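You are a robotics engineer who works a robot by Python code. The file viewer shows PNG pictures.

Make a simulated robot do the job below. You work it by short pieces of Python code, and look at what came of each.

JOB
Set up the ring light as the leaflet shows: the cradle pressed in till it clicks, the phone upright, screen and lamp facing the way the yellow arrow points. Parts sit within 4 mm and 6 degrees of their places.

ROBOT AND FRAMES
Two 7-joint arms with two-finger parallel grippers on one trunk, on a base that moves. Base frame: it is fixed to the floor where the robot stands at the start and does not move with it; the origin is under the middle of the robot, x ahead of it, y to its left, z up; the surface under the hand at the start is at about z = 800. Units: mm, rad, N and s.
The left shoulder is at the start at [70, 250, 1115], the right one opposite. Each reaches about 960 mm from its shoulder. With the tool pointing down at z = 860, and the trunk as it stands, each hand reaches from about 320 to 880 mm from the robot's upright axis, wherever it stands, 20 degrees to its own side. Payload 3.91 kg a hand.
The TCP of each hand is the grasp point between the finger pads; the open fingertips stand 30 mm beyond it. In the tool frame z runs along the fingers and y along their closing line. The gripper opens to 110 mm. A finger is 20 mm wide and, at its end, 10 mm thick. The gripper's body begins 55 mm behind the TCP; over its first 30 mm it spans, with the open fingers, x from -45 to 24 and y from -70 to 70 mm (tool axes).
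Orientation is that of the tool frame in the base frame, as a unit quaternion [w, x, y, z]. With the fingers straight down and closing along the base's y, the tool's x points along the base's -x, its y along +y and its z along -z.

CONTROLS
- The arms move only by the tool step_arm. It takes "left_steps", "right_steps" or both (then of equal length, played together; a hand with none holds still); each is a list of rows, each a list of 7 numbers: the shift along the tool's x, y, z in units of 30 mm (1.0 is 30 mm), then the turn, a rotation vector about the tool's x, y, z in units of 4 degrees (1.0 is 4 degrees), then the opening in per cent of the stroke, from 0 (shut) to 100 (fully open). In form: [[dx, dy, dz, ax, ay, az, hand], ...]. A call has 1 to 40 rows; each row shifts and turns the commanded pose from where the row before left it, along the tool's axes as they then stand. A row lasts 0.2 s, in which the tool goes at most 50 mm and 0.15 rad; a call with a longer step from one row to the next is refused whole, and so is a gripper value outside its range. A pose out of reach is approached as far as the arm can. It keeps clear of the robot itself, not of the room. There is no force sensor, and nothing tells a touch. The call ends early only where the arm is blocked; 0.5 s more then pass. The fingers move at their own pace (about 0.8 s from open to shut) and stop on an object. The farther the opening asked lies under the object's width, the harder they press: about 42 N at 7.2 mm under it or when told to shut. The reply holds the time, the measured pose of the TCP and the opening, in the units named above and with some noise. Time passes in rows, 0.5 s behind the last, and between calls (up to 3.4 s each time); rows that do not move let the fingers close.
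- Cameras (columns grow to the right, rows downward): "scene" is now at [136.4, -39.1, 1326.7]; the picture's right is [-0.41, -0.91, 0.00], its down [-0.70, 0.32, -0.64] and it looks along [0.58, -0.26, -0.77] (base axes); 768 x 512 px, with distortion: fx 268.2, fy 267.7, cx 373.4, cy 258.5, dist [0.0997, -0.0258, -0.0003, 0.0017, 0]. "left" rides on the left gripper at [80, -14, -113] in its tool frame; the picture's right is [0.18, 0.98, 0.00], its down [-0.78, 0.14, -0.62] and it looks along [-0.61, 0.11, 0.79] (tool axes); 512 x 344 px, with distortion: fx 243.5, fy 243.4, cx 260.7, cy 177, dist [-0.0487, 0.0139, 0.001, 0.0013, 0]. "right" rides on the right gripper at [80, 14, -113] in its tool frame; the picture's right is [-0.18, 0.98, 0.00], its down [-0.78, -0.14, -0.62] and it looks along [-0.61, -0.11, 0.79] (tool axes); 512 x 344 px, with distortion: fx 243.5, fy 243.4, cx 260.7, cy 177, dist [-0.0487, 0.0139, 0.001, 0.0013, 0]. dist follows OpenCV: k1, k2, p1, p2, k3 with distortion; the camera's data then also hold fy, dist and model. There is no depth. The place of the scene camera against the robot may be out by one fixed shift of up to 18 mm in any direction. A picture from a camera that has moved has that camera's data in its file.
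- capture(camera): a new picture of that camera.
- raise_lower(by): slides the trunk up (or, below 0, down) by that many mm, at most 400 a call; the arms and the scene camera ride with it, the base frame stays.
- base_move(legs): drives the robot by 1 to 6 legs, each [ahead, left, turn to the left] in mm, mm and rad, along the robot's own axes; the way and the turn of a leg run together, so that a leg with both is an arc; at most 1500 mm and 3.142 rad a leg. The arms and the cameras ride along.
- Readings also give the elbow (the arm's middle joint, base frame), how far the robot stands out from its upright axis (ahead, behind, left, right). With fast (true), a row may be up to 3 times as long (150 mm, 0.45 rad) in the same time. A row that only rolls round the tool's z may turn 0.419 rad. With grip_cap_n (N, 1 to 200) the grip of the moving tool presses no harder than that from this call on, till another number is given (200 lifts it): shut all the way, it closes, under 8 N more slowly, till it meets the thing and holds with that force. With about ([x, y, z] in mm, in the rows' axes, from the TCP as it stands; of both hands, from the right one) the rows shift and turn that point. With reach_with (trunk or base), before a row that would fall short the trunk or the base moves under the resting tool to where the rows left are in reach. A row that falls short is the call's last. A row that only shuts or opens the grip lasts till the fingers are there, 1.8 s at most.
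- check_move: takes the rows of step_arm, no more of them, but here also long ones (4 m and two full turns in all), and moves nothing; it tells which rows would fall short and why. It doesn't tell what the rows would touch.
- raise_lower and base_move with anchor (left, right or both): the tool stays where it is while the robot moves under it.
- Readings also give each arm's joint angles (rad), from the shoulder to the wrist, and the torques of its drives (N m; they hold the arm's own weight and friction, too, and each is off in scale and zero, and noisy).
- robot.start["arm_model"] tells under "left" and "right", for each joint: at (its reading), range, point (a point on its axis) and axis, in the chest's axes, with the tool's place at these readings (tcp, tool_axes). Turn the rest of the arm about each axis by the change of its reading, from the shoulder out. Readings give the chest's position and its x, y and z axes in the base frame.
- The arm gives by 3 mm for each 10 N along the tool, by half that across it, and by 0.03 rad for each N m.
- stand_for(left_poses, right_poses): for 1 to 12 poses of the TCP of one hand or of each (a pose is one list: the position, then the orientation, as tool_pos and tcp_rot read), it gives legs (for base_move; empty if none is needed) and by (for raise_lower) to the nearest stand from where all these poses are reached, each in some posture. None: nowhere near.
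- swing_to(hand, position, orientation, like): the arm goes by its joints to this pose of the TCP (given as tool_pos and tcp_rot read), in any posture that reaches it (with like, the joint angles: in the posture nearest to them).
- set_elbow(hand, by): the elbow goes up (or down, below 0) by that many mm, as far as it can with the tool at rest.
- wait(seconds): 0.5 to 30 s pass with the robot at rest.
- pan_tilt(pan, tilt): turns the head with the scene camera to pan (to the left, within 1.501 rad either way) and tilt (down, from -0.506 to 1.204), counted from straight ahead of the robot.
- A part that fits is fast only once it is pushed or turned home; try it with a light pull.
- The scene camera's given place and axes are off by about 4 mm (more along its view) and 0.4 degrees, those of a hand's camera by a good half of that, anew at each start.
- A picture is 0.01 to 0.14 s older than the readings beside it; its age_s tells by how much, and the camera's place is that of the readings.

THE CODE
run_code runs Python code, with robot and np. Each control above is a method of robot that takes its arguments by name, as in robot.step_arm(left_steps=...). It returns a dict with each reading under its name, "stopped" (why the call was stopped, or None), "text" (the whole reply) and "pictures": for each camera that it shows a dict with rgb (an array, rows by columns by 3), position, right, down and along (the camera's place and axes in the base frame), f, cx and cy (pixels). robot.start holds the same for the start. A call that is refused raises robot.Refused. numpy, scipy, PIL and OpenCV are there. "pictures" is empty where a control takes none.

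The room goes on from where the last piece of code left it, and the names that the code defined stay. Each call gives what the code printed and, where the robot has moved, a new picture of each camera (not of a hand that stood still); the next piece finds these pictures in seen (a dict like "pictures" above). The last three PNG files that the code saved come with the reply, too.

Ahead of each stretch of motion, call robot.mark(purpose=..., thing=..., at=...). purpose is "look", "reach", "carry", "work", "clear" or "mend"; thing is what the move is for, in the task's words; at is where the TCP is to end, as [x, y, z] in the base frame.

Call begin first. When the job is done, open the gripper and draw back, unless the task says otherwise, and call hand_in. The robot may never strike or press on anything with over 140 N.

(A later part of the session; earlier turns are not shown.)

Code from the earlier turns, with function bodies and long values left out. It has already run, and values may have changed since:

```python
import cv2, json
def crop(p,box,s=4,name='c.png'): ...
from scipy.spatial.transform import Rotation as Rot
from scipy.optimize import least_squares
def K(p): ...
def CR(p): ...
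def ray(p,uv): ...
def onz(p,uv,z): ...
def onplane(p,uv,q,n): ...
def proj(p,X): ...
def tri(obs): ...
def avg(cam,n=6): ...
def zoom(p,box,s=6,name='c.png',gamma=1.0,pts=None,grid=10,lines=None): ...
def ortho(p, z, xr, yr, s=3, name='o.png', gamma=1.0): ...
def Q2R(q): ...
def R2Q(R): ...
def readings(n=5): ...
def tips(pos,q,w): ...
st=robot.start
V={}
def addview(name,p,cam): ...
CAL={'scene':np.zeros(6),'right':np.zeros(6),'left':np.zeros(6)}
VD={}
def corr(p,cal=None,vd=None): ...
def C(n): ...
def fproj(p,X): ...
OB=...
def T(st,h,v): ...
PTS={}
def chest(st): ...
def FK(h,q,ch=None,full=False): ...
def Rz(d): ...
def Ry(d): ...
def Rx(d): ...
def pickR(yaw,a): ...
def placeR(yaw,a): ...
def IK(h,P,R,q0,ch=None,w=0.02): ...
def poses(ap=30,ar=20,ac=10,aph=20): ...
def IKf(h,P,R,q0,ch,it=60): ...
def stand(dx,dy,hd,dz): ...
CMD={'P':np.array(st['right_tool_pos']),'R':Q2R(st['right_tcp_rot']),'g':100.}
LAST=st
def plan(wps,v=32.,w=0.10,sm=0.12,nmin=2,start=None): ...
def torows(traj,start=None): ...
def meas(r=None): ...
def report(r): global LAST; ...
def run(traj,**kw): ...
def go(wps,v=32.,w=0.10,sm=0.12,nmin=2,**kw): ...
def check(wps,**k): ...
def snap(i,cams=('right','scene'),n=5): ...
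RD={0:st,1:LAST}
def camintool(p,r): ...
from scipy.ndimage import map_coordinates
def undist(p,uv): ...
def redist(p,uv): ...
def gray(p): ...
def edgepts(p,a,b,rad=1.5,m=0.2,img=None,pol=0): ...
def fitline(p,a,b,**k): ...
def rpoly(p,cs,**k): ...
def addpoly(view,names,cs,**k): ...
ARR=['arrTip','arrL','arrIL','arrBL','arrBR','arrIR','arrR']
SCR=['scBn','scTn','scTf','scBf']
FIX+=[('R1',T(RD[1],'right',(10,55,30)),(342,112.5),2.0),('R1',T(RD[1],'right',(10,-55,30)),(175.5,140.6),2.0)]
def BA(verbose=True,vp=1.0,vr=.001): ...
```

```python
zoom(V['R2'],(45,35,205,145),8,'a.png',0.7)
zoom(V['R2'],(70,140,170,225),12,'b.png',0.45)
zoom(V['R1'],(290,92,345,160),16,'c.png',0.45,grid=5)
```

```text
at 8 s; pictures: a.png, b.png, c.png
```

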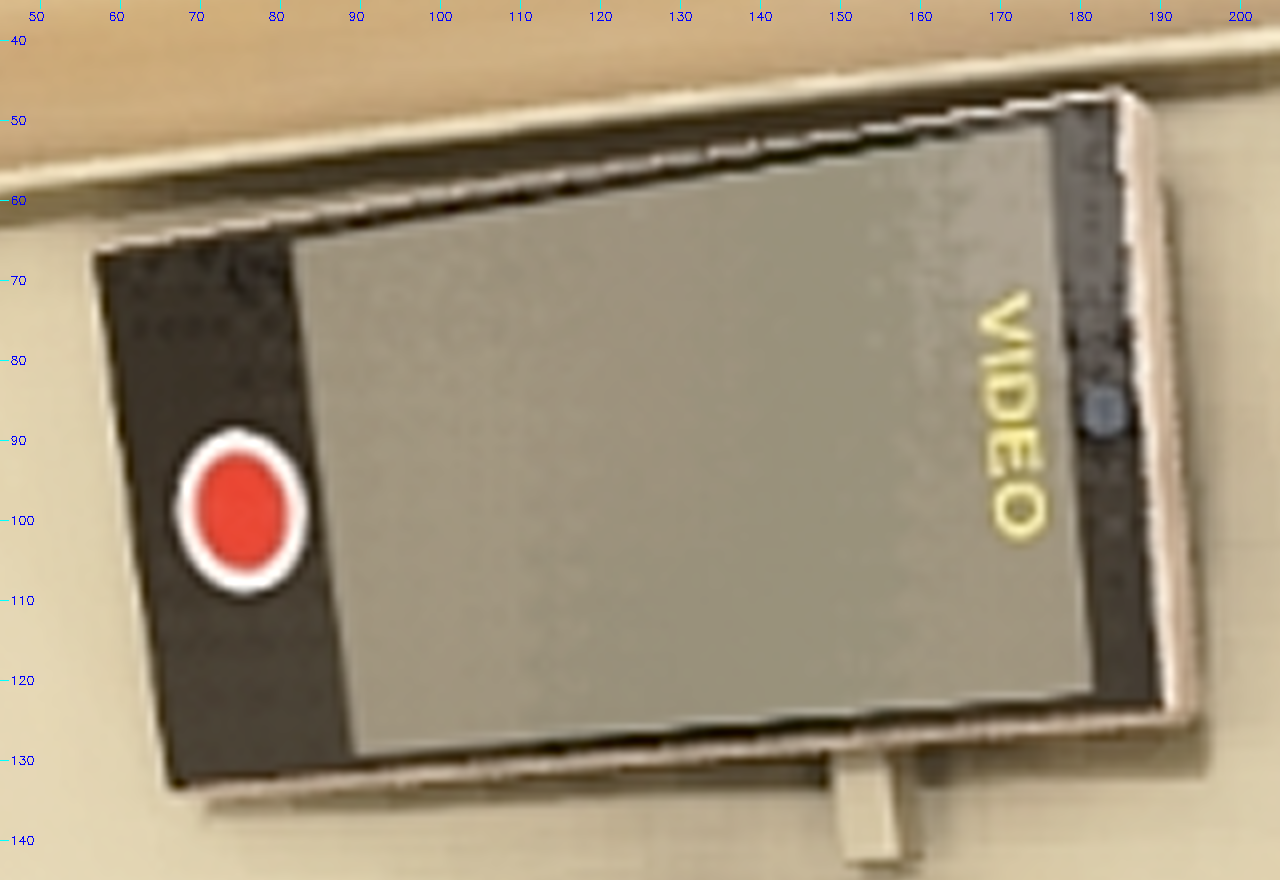

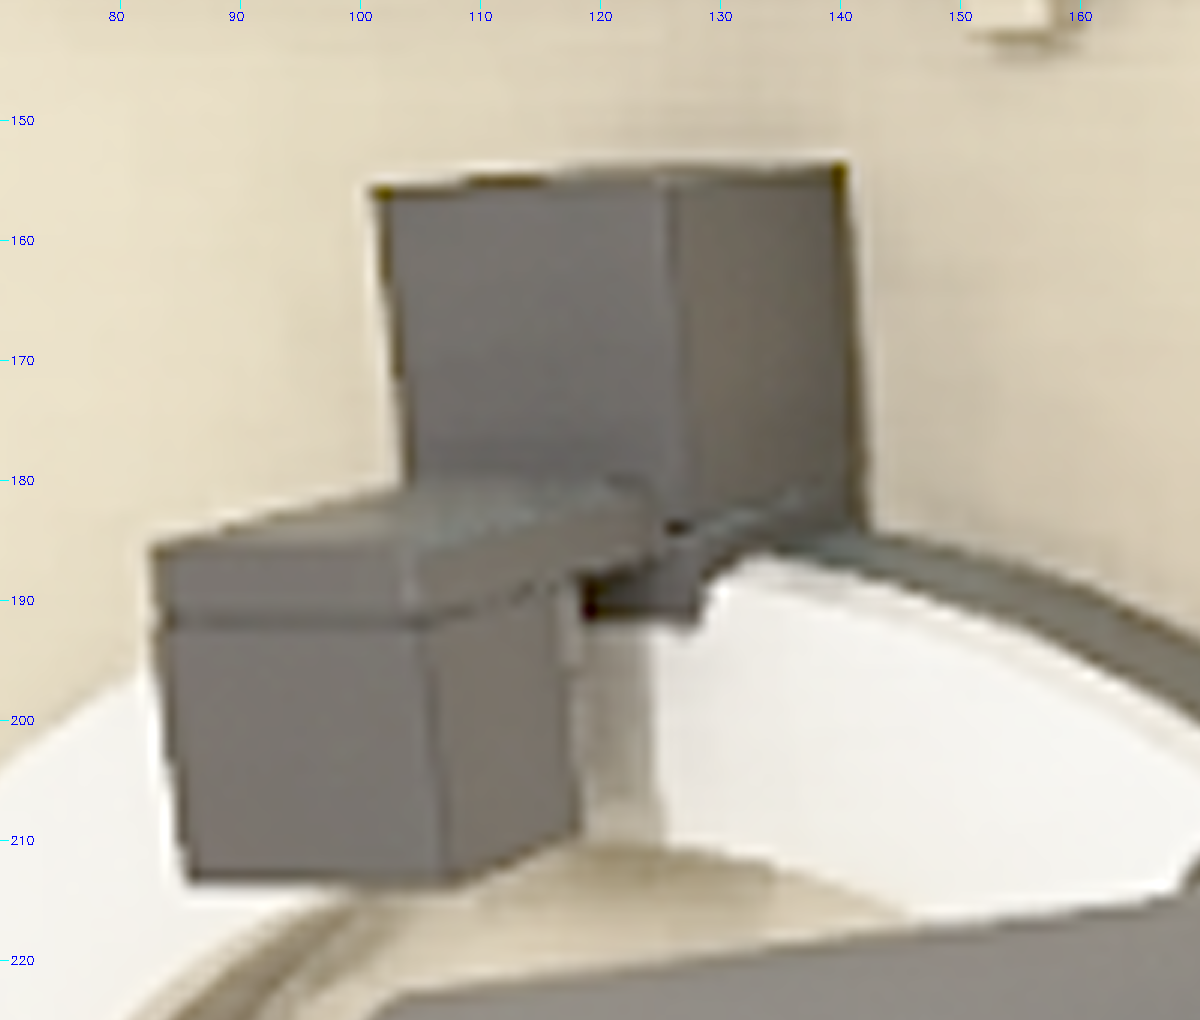

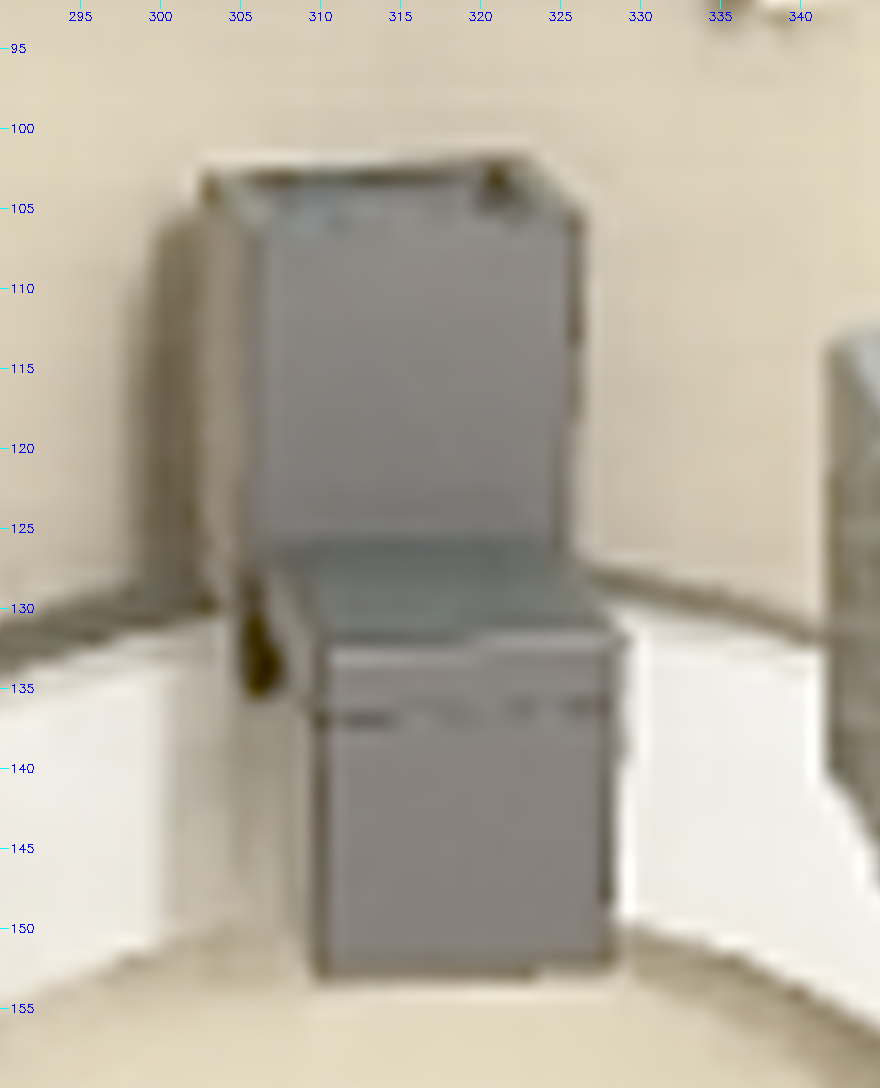

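```python
# screen corners by hand (the thin bezel misleads the edge fit)
OB['scBn']={'R0':(437.3,38.0),'R1':(281.7,24),'R2':(81.4,65.0)}
OB['scTn']={'R1':(380,12),'R2':(176,50.3)}
OB['scTf']={'R0':(493.3,84.6),'R1':(374.6,75.8),'R2':(181.7,121.3)}
OB['scBf']={'R0':(421.6,84.3),'R1':(284.8,83.3),'R2':(89.3,129.3)}
OB['red']['R2']=(75.2,98.8)
OB['phBRf']['R2']=(66.2,133.7);OB['phBRn']['R2']=(56.5,66.6);OB['phTLf']['R2']=(190.6,123.5)
OB['phTLn']={'R1':(389,9),'R2':(184.3,47.3),'S0':(326.9,323.3)}
OB['lens']={'R0':(508.5,62.5),'R1':(381.6,45),'R2':(183,86.3)}
OB['blkL']['R2']=(107.7,213.7);OB['blkR']['R2']=(85.5,213.7)
OB['blkNL']={'R1':(329,131.7),'R2':(104.3,184.8),'R0':(453,128)}
OB['blkNR']={'R1':(310.2,132.3),'R2':(82.3,185.5),'R0':(440,127.4)}
OB['hubTL']={'R0':(450,105.3),'R1':(326.5,105.3),'R2':(125.4,154.6)}
OB['hubTR']={'R0':(434.4,104.8),'R1':(306,106.2),'R2':(100.6,155.4)}
OB['hubBL']={'R0':(441,99.4),'R1':(322.8,101.7),'R2':(140.6,153.4)}
OB['hubBR']={'R0':(425.7,99.4),'R1':(302.4,102.5)}
OB['poleNL']={'R1':(447.3,43.3),'R2':(265.4,86.0)}
OB['poleNR']={'R1':(433.3,45.6),'R2':(249.5,88.8)}
del OB['arrL']['S0']
# mount rotation from the readings
MR=Rot.from_matrix([camintool(V['R%d'%i],RD[i])[1] for i in RD]).mean().as_matrix(); MP=np.array([80,14,-113.])
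print(np.array2string(MR,precision=4),[np.degrees(Rot.from_matrix(camintool(V['R%d'%i],RD[i])[1]@MR.T).as_rotvec()) for i in RD])
def tool(v):
    p=V[v] if isinstance(v,str) else v
    R=CR(p)@MR.T; return p['position']-R@MP,R
def TT(v,x): P,R=tool(v); return P+R@np.array(x,float)
FIX=[f for f in FIX if f[0] in('L0',)]+[
('S0',T(st,'left',(10,55,30)),(176.6,133.5),1.),('S0',T(st,'left',(10,-55,30)),(252,122.5),1.),
('S0',TT('R0',(10,-55,30)),(547.8,191.8),.7),('S0',TT('R0',(-10,-55,30)),(538.4,185.8),.7),('S0',TT('R0',(10,65,30)),(488.5,211.8),.7),
('R0',TT('R0',(10,55,30)),(342,112.5),1.0),('R0',TT('R0',(-10,55,30)),(342,140),1.0),
('R0',TT('R0',(10,-55,30)),(175.5,140.6),1.0),('R0',TT('R0',(-10,-55,30)),(185.2,163.6),1.0),
('R2',TT('R2',(10,19.9,30)),(286.9,121.5),1.0),('R2',TT('R2',(10,-19.9,30)),(224.7,132.3),1.0),('R2',TT('R2',(-10,-19.9,30)),(231.6,156.3),1.0)]
BA(vp=0.3,vr=0.0005)
print(); print([tool('R%d'%i)[0] for i in range(3)])
```

```text
[[-0.175  -0.7761 -0.6058]
 [ 0.9846 -0.1384 -0.1072]
 [-0.0006 -0.6153  0.7883]] [array([ 0.02, -0.01, -0.03]), array([0.04, 0.01, 0.03]), array([-0.07, -0.01, -0.  ])]
cost 47.47202878317181
scene [-7.38 -3.47 -7.36] [-0.27 -0.06 -0.02] sd [1.42 1.9  0.8 ] [0.19 0.13 0.08]
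right [ 1.78  0.15 -0.22] [-0.17  0.05 -0.02] sd [0.38 0.58 0.64] [0.17 0.07 0.08]
left [ 1.24 -0.52  3.16] [-0.27 -0.    0.17] sd [0.66 0.67 0.92] [0.18 0.15 0.15]
L0 [ 0.02  0.03 -0.05] [-0. -0.  0.]
R0 [ 0.14 -0.19  0.18] [-0.02  0.01 -0.02]
R1 [-0.27  0.3  -0.36] [ 0.02 -0.01  0.03]
R2 [ 0.11 -0.04  0.16] [-0.   -0.   -0.01]
S0 [0.02 0.04 0.  ] [-0. -0. -0.]
S1 [-0.02 -0.03  0.  ] [-0.  0. -0.]
phBRf [ 454.45 -200.1   807.11] {'S0': [0.1, -0.0], 'R0': [0.0, 0.4], 'R1': [-0.0, -0.1], 'R2': [0.1, -0.2]}
phBRn [ 386.61 -190.95  807.16] {'S0': [0.4, -0.2], 'R0': [0.3, -0.5], 'R1': [-0.0, 0.2], 'R2': [0.0, 0.2]}
phTLf [474.47 -57.04 820.64] {'S0': [-0.0, -0.1], 'R0': [-0.2, 0.1], 'R1': [0.1, -0.0], 'R2': [-0.0, -0.1]}
red [ 422.96 -177.39  809.25] {'S0': [0.1, 0.2], 'R0': [-0.1, 0.0], 'R1': [0.1, 0.1], 'R2': [-0.1, -0.0]}
blkL [ 539.52 -136.39  854.95] {'S0': [-0.2, -0.0], 'R0': [0.0, 0.2], 'R1': [-0.2, -0.5], 'R2': [-0.0, 0.2]}
blkR [ 535.86 -157.59  855.18] {'S0': [0.4, -0.1], 'R0': [-0.1, 0.2], 'R1': [0.2, -0.0], 'R2': [0.0, -0.1]}
crL [ 792.86 -186.25  813.63] {'S0': [0.1, -0.1], 'L0': [0.0, -0.0]}
crR [ 772.8  -261.26  815.72] {'S0': [-0.1, 0.1], 'L0': [-0.0, 0.0]}
poleFL [617.43  11.1  812.69] {'S0': [0.4, 0.2], 'L0': [-0.1, 0.4], 'R0': [1.4, -0.1], 'R1': [-0.4, -0.0]}
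arrTip [ 355.29 -372.66  815.28] {'S0': [-0.1, -0.2], 'R0': [-0.1, -0.1], 'R1': [0.1, -0.1], 'S1': [-0.1, -0.1]}
arrL [ 386.38 -352.4   814.96] {'R0': [0.0, 0.1], 'R1': [0.1, -0.1], 'S1': [0.2, -0.0]}
arrR [ 378.48 -401.39  815.46] {'S0': [0.0, 0.1], 'R0': [0.1, -0.2], 'R1': [-0.1, 0.2], 'S1': [-0.1, 0.0]}
arrBL [ 403.4  -371.04  815.57] {'S0': [0.3, -0.0], 'R0': [0.1, -0.1], 'R1': [0.2, 0.0], 'S1': [0.2, -0.1]}
arrBR [ 400.78 -388.38  815.73] {'S0': [0.2, 0.1], 'R0': [0.1, 0.3], 'R1': [0.0, -0.1], 'S1': [0.1, 0.1]}
soFL [ 436.3  -375.01  847.93] {'S0': [-0.4, 0.5], 'R0': [-0.0, 0.3], 'R1': [-0.2, -0.1]}
soFR [ 433.46 -394.08  846.83] {'S0': [-0.2, -0.0], 'R0': [-0.1, 0.2], 'R1': [-0.0, -0.2]}
soNR [ 413.72 -390.45  847.97] {'S0': [-0.1, 0.1], 'R0': [-0.0, 0.1], 'R1': [-0.0, -0.0]}
soNL [ 416.92 -372.06  847.45] {'S0': [-0.4, 0.1], 'R0': [-0.1, 0.1], 'R1': [-0.1, -0.1]}
tblFL [917.19 -13.32 792.8 ] {'S0': [-0.2, 0.1], 'L0': [-0.2, -0.0]}
leafL [ 522.44 -483.02  800.23] {'S0': [-0.0, 0.1], 'R0': [-0.0, 0.2], 'R1': [-0.0, -0.2]}
leafR [ 526.36 -917.01  792.53] {'S0': [0.1, 0.1], 'R0': [0.1, 0.1]}
leafArr [ 533.62 -826.4   812.46] {'S0': [0.2, 0.2], 'R0': [0.1, 0.1]}
arrIL [ 383.38 -368.33  815.13] {'R0': [-0.1, -0.1], 'R1': [0.1, -0.0], 'S0': [-0.2, -0.5], 'S1': [0.1, 0.2]}
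arrIR [ 381.23 -385.51  815.57] {'R0': [-0.1, -0.1], 'R1': [-0.1, -0.0], 'S0': [-0.1, -0.1], 'S1': [-0.3, 0.0]}
scBn [ 393.24 -160.35  810.31] {'R0': [-0.1, -0.3], 'R1': [0.2, 0.0], 'R2': [-0.1, 0.2]}
scTn [407.13 -56.76 818.96] {'R1': [0.0, -0.1], 'R2': [-0.0, 0.1]}
scTf [470.77 -65.61 819.58] {'R0': [-0.2, 0.0], 'R1': [0.3, -0.3], 'R2': [-0.1, 0.1]}
scBf [ 456.42 -169.25  810.57] {'R0': [-0.4, 0.1], 'R1': [0.4, -0.1], 'R2': [-0.1, -0.1]}
poleFR [615.96  -2.93 812.46] {'R1': [-0.4, 0.1], 'L0': [0.2, -0.2], 'S0': [-0.5, -0.2]}
poleNL [454.76  17.37 815.11] {'R1': [-0.0, 0.2], 'R2': [0.0, -0.1]}
poleNR [453.89   2.6  814.22] {'R1': [-0.1, 0.3], 'R2': [0.1, -0.2]}
phTLn [406.83 -47.95 820.3 ] {'R1': [0.0, 0.2], 'R2': [0.1, -0.2], 'S0': [0.2, 0.0]}
lens [440.08 -56.87 820.27] {'R0': [-0.0, -0.3], 'R1': [0.1, 0.3], 'R2': [-0.1, -0.0]}
blkNL [ 514.44 -132.44  854.66] {'R1': [-0.1, -0.4], 'R2': [-0.0, 0.4], 'R0': [0.2, -0.2]}
blkNR [ 510.8  -153.21  854.86] {'R1': [0.2, 0.0], 'R2': [-0.0, -0.2], 'R0': [-0.2, 0.4]}
hubTL [ 490.92 -126.11  825.4 ] {'R0': [0.0, -0.2], 'R1': [0.0, -0.2], 'R2': [-0.1, 0.4]}
hubTR [ 486.38 -151.02  826.48] {'R0': [0.2, 0.3], 'R1': [-0.4, 0.0], 'R2': [0.1, -0.1]}
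hubBL [ 490.97 -125.65  800.44] {'R0': [-0.1, -0.1], 'R1': [0.1, -0.1], 'R2': [-0.1, 0.2]}
hubBR [ 485.85 -152.05  802.59] {'R0': [0.1, -0.2], 'R1': [-0.0, 0.1]}
L0 [ 0.37 -0.75] L0 [-1.02  0.05] L0 [-0.05 -0.47] L0 [0.5  0.61] S0 [ 0.05 -0.39] S0 [-1.09 -0.23] S0 [-0.1  -0.15] S0 [ 0.06 -0.41] S0 [ 0.04 -0.09] R0 [0.01 0.25] R0 [-0.72  0.36] R0 [-0.2 -0.8] R0 [0.64 0.13] R2 [-0.9   0.28] R2 [ 0.81 -0.69] R2 [1.28 0.43] 
[array([ 381.91, -406.82, 1071.2 ]), array([ 477.63, -200.26, 1001.71]), array([518.09,   7.4 , 905.74])]
at 8 s; pictures: none, as the robot has not moved
```

```python
p=C('R2')
for nm,a,b,z in [('poleL',(265.8,90),(282,197),814),('poleR',(249.8,92),(265.8,198),814),('rim in',(287.6,50),(289.3,116),808),('rim out',(290.6,50),(292.4,116),808),('rim in2',(292.3,175),(292.5,197),808)]:
    e,w=edgepts(p,a,b,rad=1.2); W=onz(p,e,z); c=np.polyfit(W[:,0],W[:,1],1)
    print(nm,'yaw',np.degrees(np.arctan(c[0])),[(x,round(np.polyval(c,x),1)) for x in (455,480,500,520,540)],W[[0,-1],0])
p1=C('R1')
for z in (806,808,810,812): print(z,onz(p1,[(471.5,3),(458.5,63),(447,110),(437.5,148)],z)[:,:2].tolist())
for z in (812,813,814,815):
    print(z,onz(p1,[(447.3,43.3),(433.3,45.6),(432.7,170.7),(422.4,171.5)],z)[:,:2].round(1).tolist(),onz(p,[(265.4,86),(249.5,88.8)],z)[:,:2].round(1).tolist())
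# finger outline in the tool frame (plane x=+10)
P,R=tool('R2')
print((onplane(p,[(286.9,121.5),(297,119.6),(303,123),(309,140.5),(317,141),(323,163),(336,192),(224.7,132.3),(215,133),(209.5,139),(204.5,157),(195,160)],P+10*R[:,0],R[:,0])-P)@R)
```

```text
poleL yaw -1.5289787976208522 [(455, np.float64(16.3)), (480, np.float64(15.7)), (500, np.float64(15.1)), (520, np.float64(14.6)), (540, np.float64(14.1))] [460.35 556.66]
poleR yaw -2.1309019218812533 [(455, np.float64(1.9)), (480, np.float64(1.0)), (500, np.float64(0.2)), (520, np.float64(-0.5)), (540, np.float64(-1.2))] [459.11 555.  ]
rim in yaw -8.241116561251294 [(455, np.float64(39.0)), (480, np.float64(35.4)), (500, np.float64(32.5)), (520, np.float64(29.6)), (540, np.float64(26.7))] [428.02 482.63]
rim out yaw -8.718254459260812 [(455, np.float64(41.4)), (480, np.float64(37.6)), (500, np.float64(34.5)), (520, np.float64(31.4)), (540, np.float64(28.4))] [428.55 483.1 ]
rim in2 yaw -6.504308713325291 [(455, np.float64(36.3)), (480, np.float64(33.5)), (500, np.float64(31.2)), (520, np.float64(28.9)), (540, np.float64(26.6))] [542.96 559.73]
806 [[420.40864641583573, 45.68050478763814], [480.3720838775089, 37.79032003394562], [535.5737247526034, 28.664120973870638], [587.0444419708166, 20.082440258367654]]
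808 [[420.4296239919974, 44.27880769929348], [480.0212379732092, 36.43754869236918], [534.8805824906195, 27.367939701868977], [586.0321381992853, 18.839472586635083]]
810 [[420.4506015681591, 42.87711061094882], [479.67039206890956, 35.084777350792734], [534.1874402286358, 26.071758429867316], [585.0198344277542, 17.59650491490254]]
812 [[420.47157914432074, 41.475413522604185], [479.3195461646099, 33.73200600921626], [533.4942979666519, 24.775577157865683], [584.007530656223, 16.353537243169995]]
812 [[454.9, 19.4], [453.8, 3.9], [618.0, 12.1], [616.1, -2.2]] [[454.2, 17.2], [453.6, 2.3]]
813 [[454.8, 18.7], [453.8, 3.4], [617.4, 11.5], [615.5, -2.7]] [[454.4, 17.3], [453.8, 2.4]]
814 [[454.7, 18.1], [453.7, 2.8], [616.8, 10.9], [614.9, -3.3]] [[454.6, 17.3], [454.0, 2.5]]
815 [[454.6, 17.5], [453.6, 2.2], [616.2, 10.3], [614.3, -3.9]] [[454.9, 17.3], [454.3, 2.6]]
[[ 10.    20.5   30.19]
 [ 10.    26.99  30.6 ]
 [ 10.    29.98  24.62]
 [ 10.    30.23   2.89]
 [ 10.    34.25   1.14]
 [ 10.    33.32 -19.32]
 [ 10.    34.38 -40.08]
 [ 10.   -20.35  29.2 ]
 [ 10.   -27.14  30.52]
 [ 10.   -29.68  23.3 ]
 [ 10.   -29.02   2.31]
 [ 10.   -34.36   0.67]]
at 8 s; pictures: none, as the robot has not moved
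```

```python
def now():
    p=robot.capture(camera='right')['pictures']['right']; return tool(p)
def off():
    P,R=now(); return P-CMD['P'],R@CMD['R'].T
o,dR=off(); print(o,np.degrees(Rot.from_matrix(dR).as_rotvec()))
Rg=pickR(-2.0,30); tip=np.array([505,7.4,807.2]); Pg=tip-30*Rg[:,2]
robot.mark(purpose='reach',thing='pole',at=Pg.tolist())
Rc=dR.T@Rg
r=go([(Pg-o+[0,0,30],Rc,19.5),(Pg-o,Rc,19.5)],v=22)
snap(3); P,R=tool('R3'); print('true',P,'want',Pg,np.degrees(Rot.from_matrix(R@Rg.T).as_rotvec()))
zoom(V['R3'],(190,0,350,215),6,'b.png',0.9)
```

```text
[-2.91  1.4  -0.26] [-0.14  0.15  0.09]
t 9.8 stopped None P [520.6   7.5 849.4] err [-2.3   2.03 15.96] roterr [-0.64  0.54  0.2 ] w 22.1
 q [1.356, 0.246, -1.517, 1.421, 1.855, -1.73, 1.241] tau [10.95, 2.67, -3.96, -2.05, -3.54, 1.93, -0.32] elbow [454.6, -329.6, 1032.3] chest [0.2, 0.5, 1112.1]
true [521.95   7.42 851.13] want [519.99   6.88 833.18] [-0.55  0.26 -0.05]
at 10 s; pictures: scene, right, b.png
```

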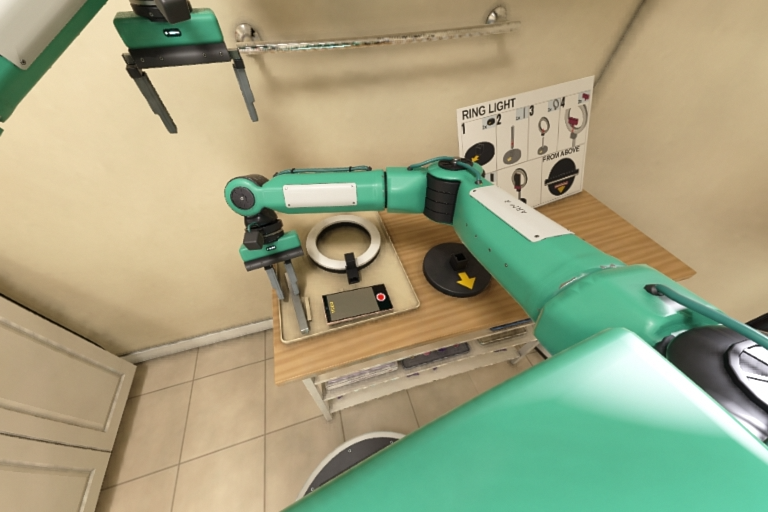

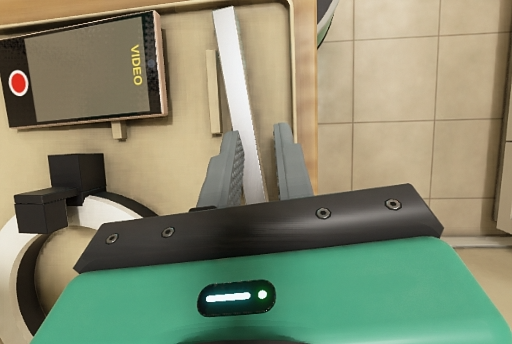

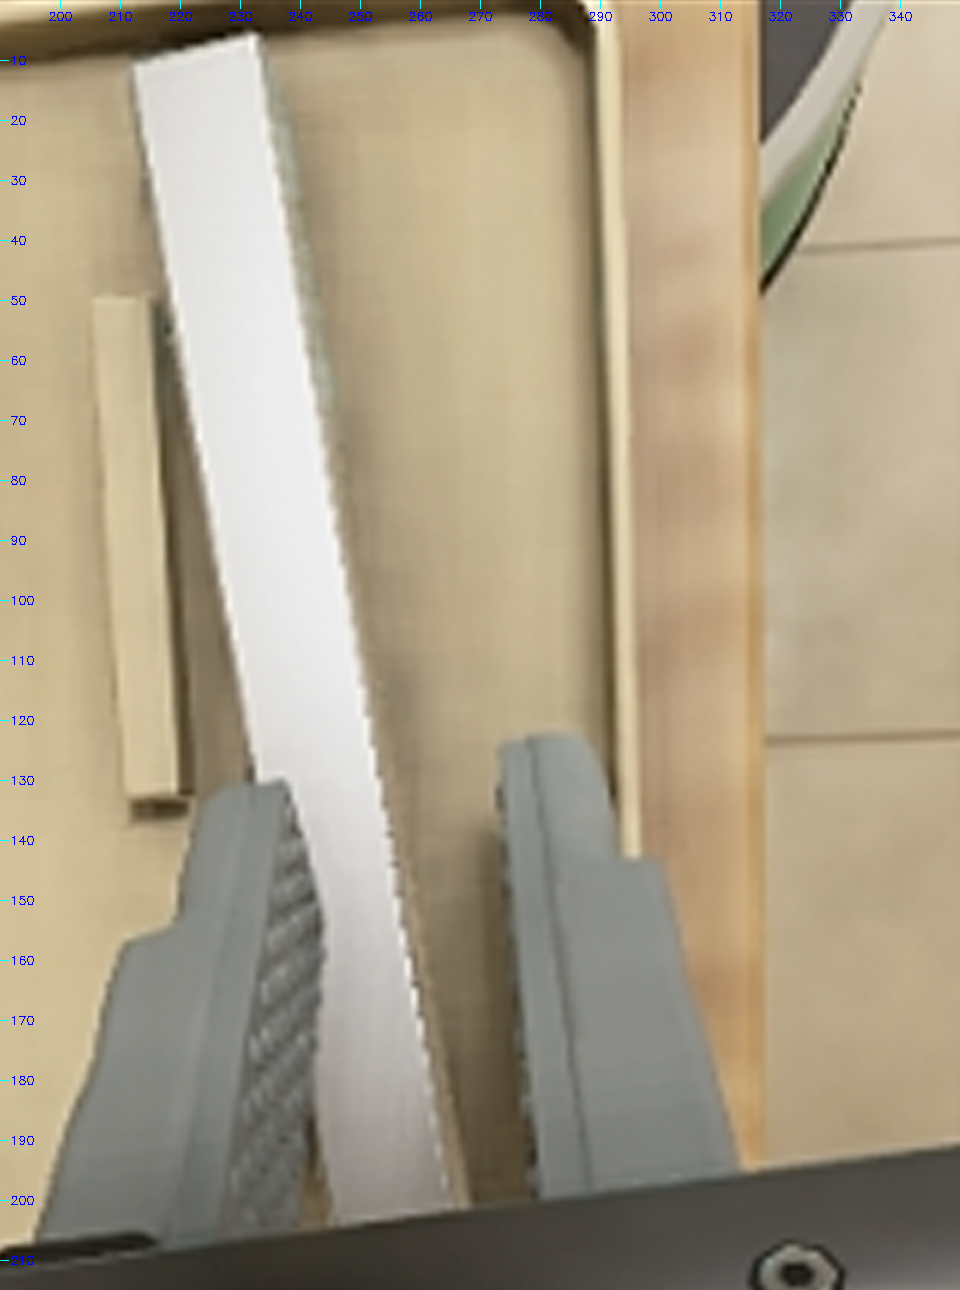

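```python
print(LAST['text'])
p=C('R3'); 
for z in (812,815,818,821,824): print(z,onz(p,[(212.2,10.7),(232.6,5.2),(245.5,203),(264.5,201)],z).round(1).tolist())
print('slat now',onz(p,[(205.5,49.5),(215,49.3),(210.7,132.5),(219.6,132)],807).round(1).tolist())
print('slat before',onz(C('R2'),[(224,75.3),(231.3,75.2),(227.3,138.5),(234.6,138.3)],807).round(1).tolist())
zoom(V['S3'],(235,225,345,350),9,'a.png',0.8)
zoom(V['S2'],(235,225,345,350),9,'c.png',0.8)
# wrench from torque change
_,_,pts,ax=FK('right',LAST['right_joint angles'],chest(LAST),True)
P,R=tool('R3'); J=np.vstack([np.cross(ax,P-pts).T/1000,ax.T])
dt=np.array(LAST['right_joint torques'])-np.array(RD[2]['right_joint torques'])
W=np.linalg.lstsq(J.T,-dt,rcond=None)[0]; print('wrench',W)
```

```text
time: 9.8
left_tool_pos: [667.3, 15.5, 1150.3]
left_tcp_rot: [0.0, -0.001, 1.0, 0.002]
left_width: 110.1
left_joint angles: [1.726, 0.126, -1.164, 1.087, 1.51, -2.019, 0.981]
left_joint torques: [31.56, -3.09, 6.56, 0.39, -0.12, 0.08, -0.11]
left_elbow: [464.6, 283.3, 1183.6]
right_tool_pos: [520.6, 7.5, 849.4]
right_tcp_rot: [-0.262, 0.017, 0.965, 0.0]
right_width: 22.1
right_joint angles: [1.356, 0.246, -1.517, 1.421, 1.855, -1.73, 1.241]
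right_joint torques: [10.95, 2.67, -3.96, -2.05, -3.54, 1.93, -0.32]
right_elbow: [454.6, -329.6, 1032.3]
right joints allow a turn about the tool's z of: [2.269, -4.189]
trunk travel left (down, up): [-550.0, 390.0]
robot x, y, heading: [-0.9, -1.5, -0.001]
stands out: [724.0, 290.0, 368.0, 398.0]
chest position: [0.2, 0.5, 1112.1]
chest axes: [[1.0, -0.0001, -0.0014], [0.0001, 1.0, 0.0001], [0.0014, -0.0001, 1.0]]
head pan, tilt: [-0.426, 0.871]
812 [[411.9, -8.5, 812.0], [411.9, 6.3, 812.0], [550.8, -11.9, 812.0], [551.6, 2.6, 812.0]]
815 [[413.6, -7.9, 815.0], [413.6, 6.6, 815.0], [550.1, -11.3, 815.0], [550.9, 3.0, 815.0]]
818 [[415.3, -7.3, 818.0], [415.3, 7.0, 818.0], [549.4, -10.6, 818.0], [550.2, 3.4, 818.0]]
821 [[417.0, -6.8, 821.0], [417.0, 7.3, 821.0], [548.7, -10.0, 821.0], [549.5, 3.7, 821.0]]
824 [[418.6, -6.2, 824.0], [418.6, 7.6, 824.0], [548.1, -9.4, 824.0], [548.8, 4.1, 824.0]]
slat now [[434.3, -19.8, 807.0], [435.8, -12.8, 807.0], [493.8, -28.5, 807.0], [494.8, -21.7, 807.0]]
slat before [[435.0, -19.7, 807.0], [436.5, -12.8, 807.0], [494.1, -28.7, 807.0], [495.3, -21.5, 807.0]]
wrench [-4.93 -3.84 41.24  0.2   0.02 -0.38]
at 10 s; pictures: a.png, c.png
```

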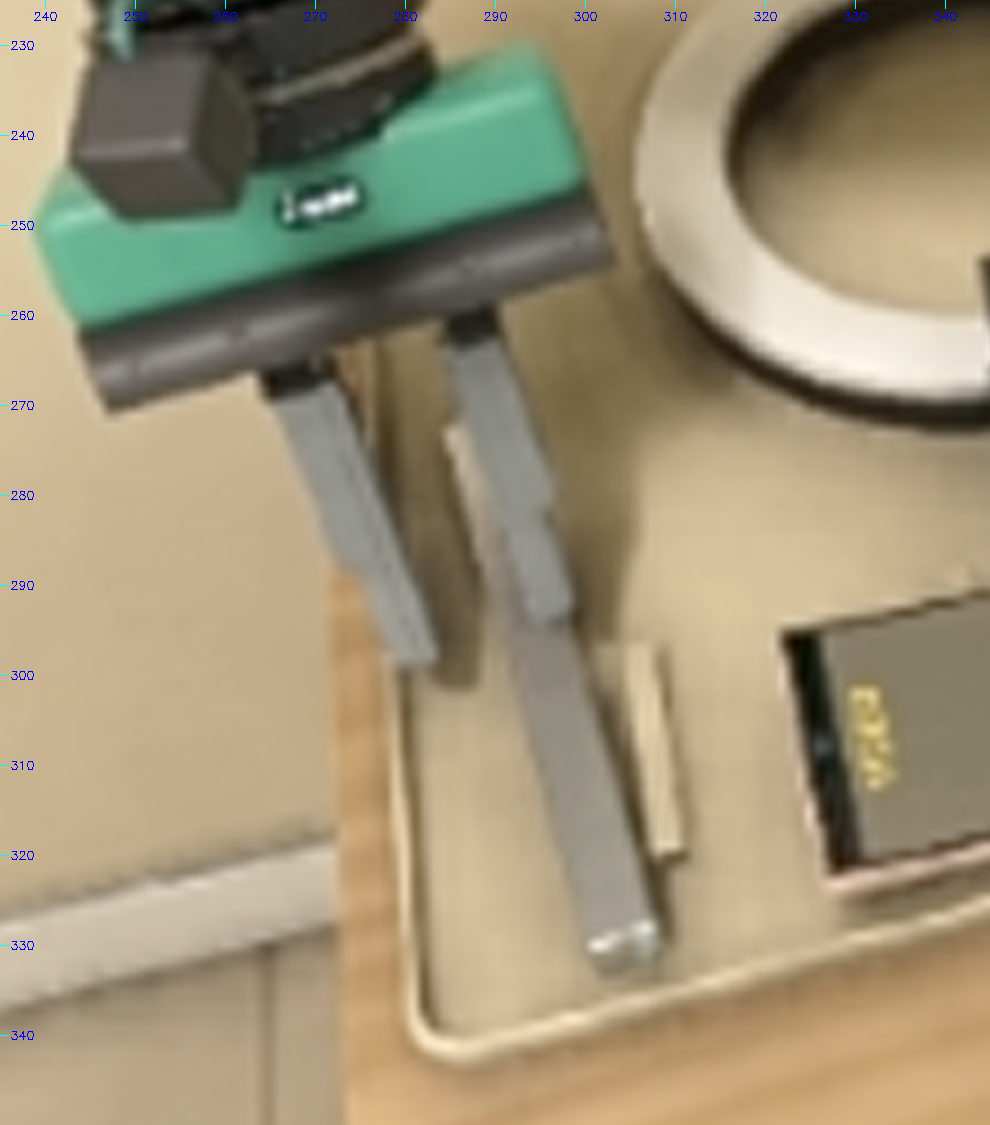

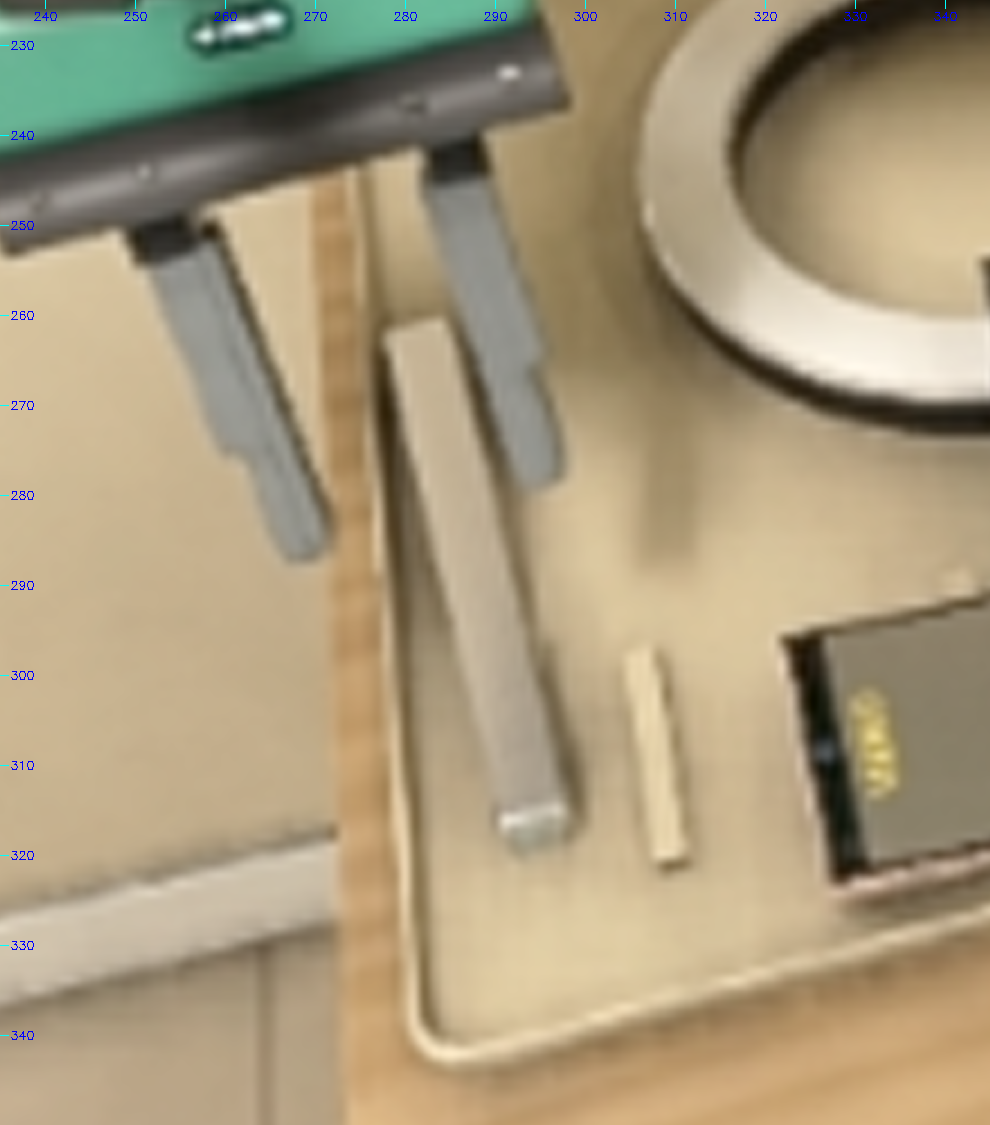

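```python
p=C('R3')
names=['red','phTLf','phTLn','scTf','scTn','scBf','scBn','lens','blkL','blkR','blkNL','blkNR','hubTL','hubTR','hubBL','phBRf']
zoom(V['R3'],(0,0,180,240),5,'a.png',0.6,pts=proj(p,[PTS[k] for k in names]))
P,R=tool('R3'); tt=tips(P,R2Q(R),22.1)
zoom(V['S3'],(265,265,325,340),14,'b.png',0.8,lines=[proj(C('S3'),t) for t in tt],grid=5)
zoom(V['R3'],(205,110,310,175),12,'c.png',0.8,lines=[proj(p,t) for t in tt],grid=5)
print(tri([(C('R3'),(212.2,10.7)),(C('S3'),(307.3,327.6))]),tri([(C('R3'),(232.6,5.2)),(C('S3'),(300,329.5))]))
print(tt)
```

```text
(array([414.51,  -7.59, 816.61]), [[-0.0, 0.0], [-0.0, 0.0]]) (array([415.62,   6.85, 818.56]), [[-0.2, 0.1], [-0.1, 0.0]])
[[[515.08  -3.7  820.29]
  [497.82  -2.98 830.36]
  [497.46 -12.97 830.46]
  [514.72 -13.69 820.39]
  [515.08  -3.7  820.29]]

 [[515.87  18.39 820.07]
  [498.61  19.11 830.14]
  [498.96  29.1  830.04]
  [516.23  28.38 819.97]
  [515.87  18.39 820.07]]]
at 10 s; pictures: a.png, b.png, c.png
```

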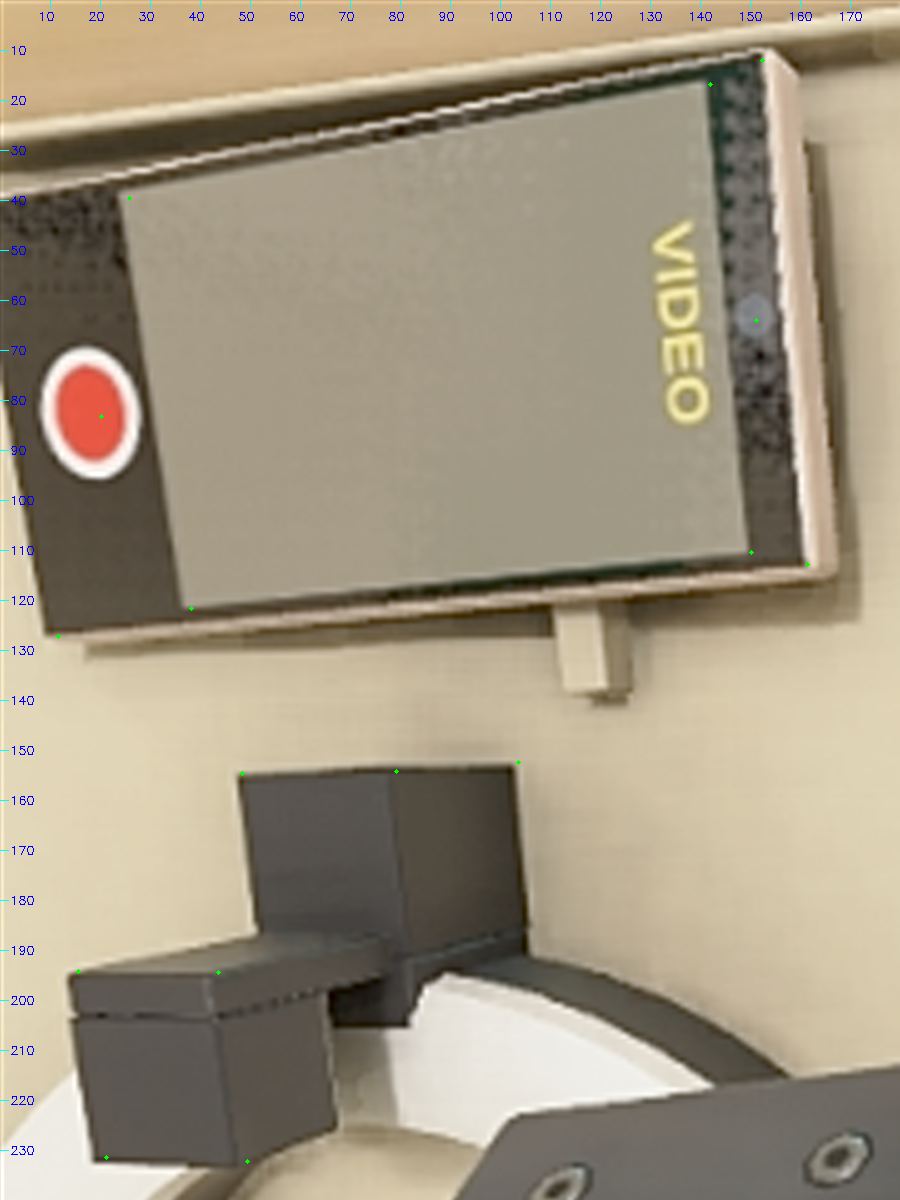

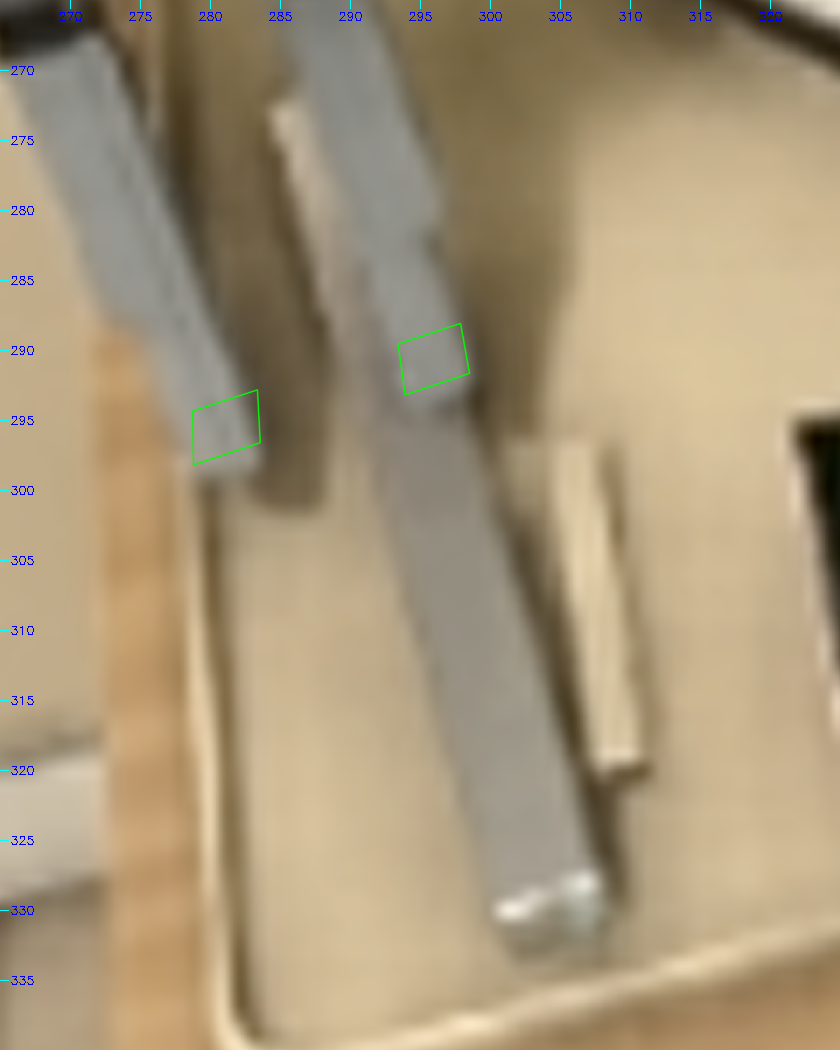

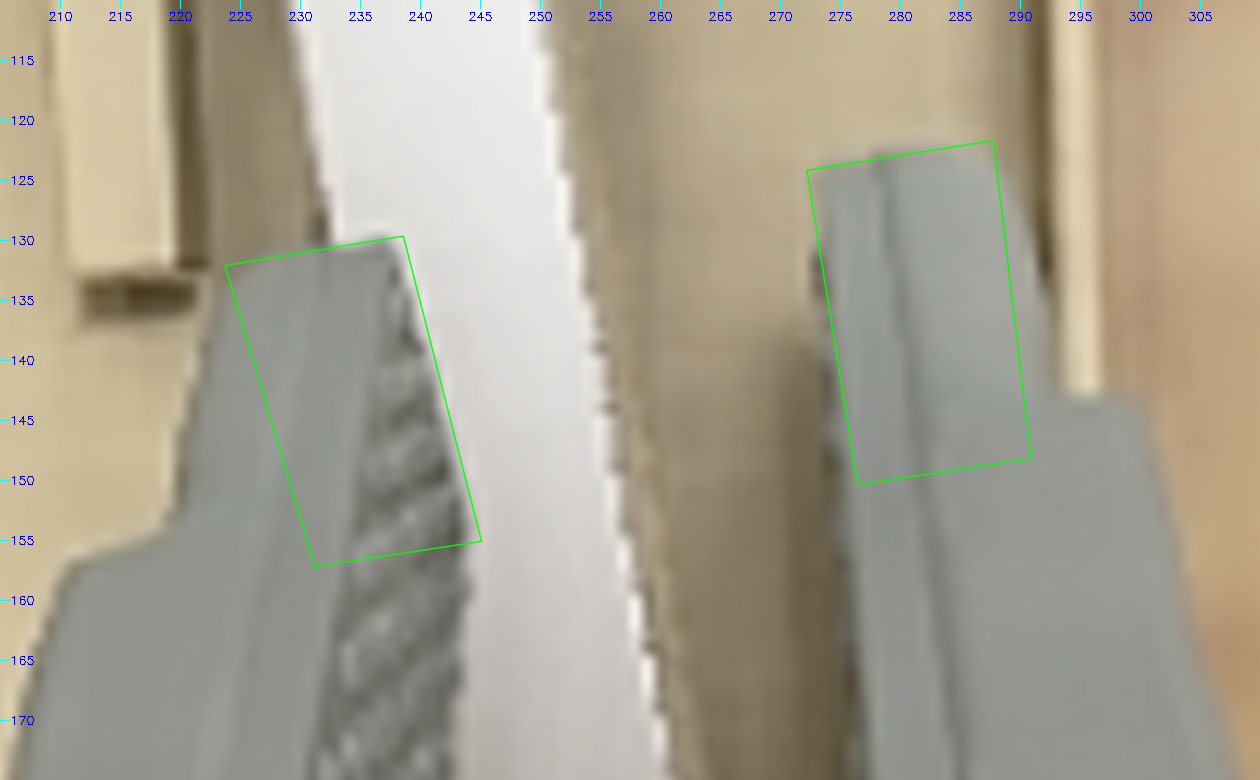

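```python
zoom(V['R3'],(0,0,180,145),7,'a.png',0.6)
zoom(V['R3'],(5,145,115,240),11,'b.png',0.45)
```

```text
at 10 s; pictures: a.png, b.png
```

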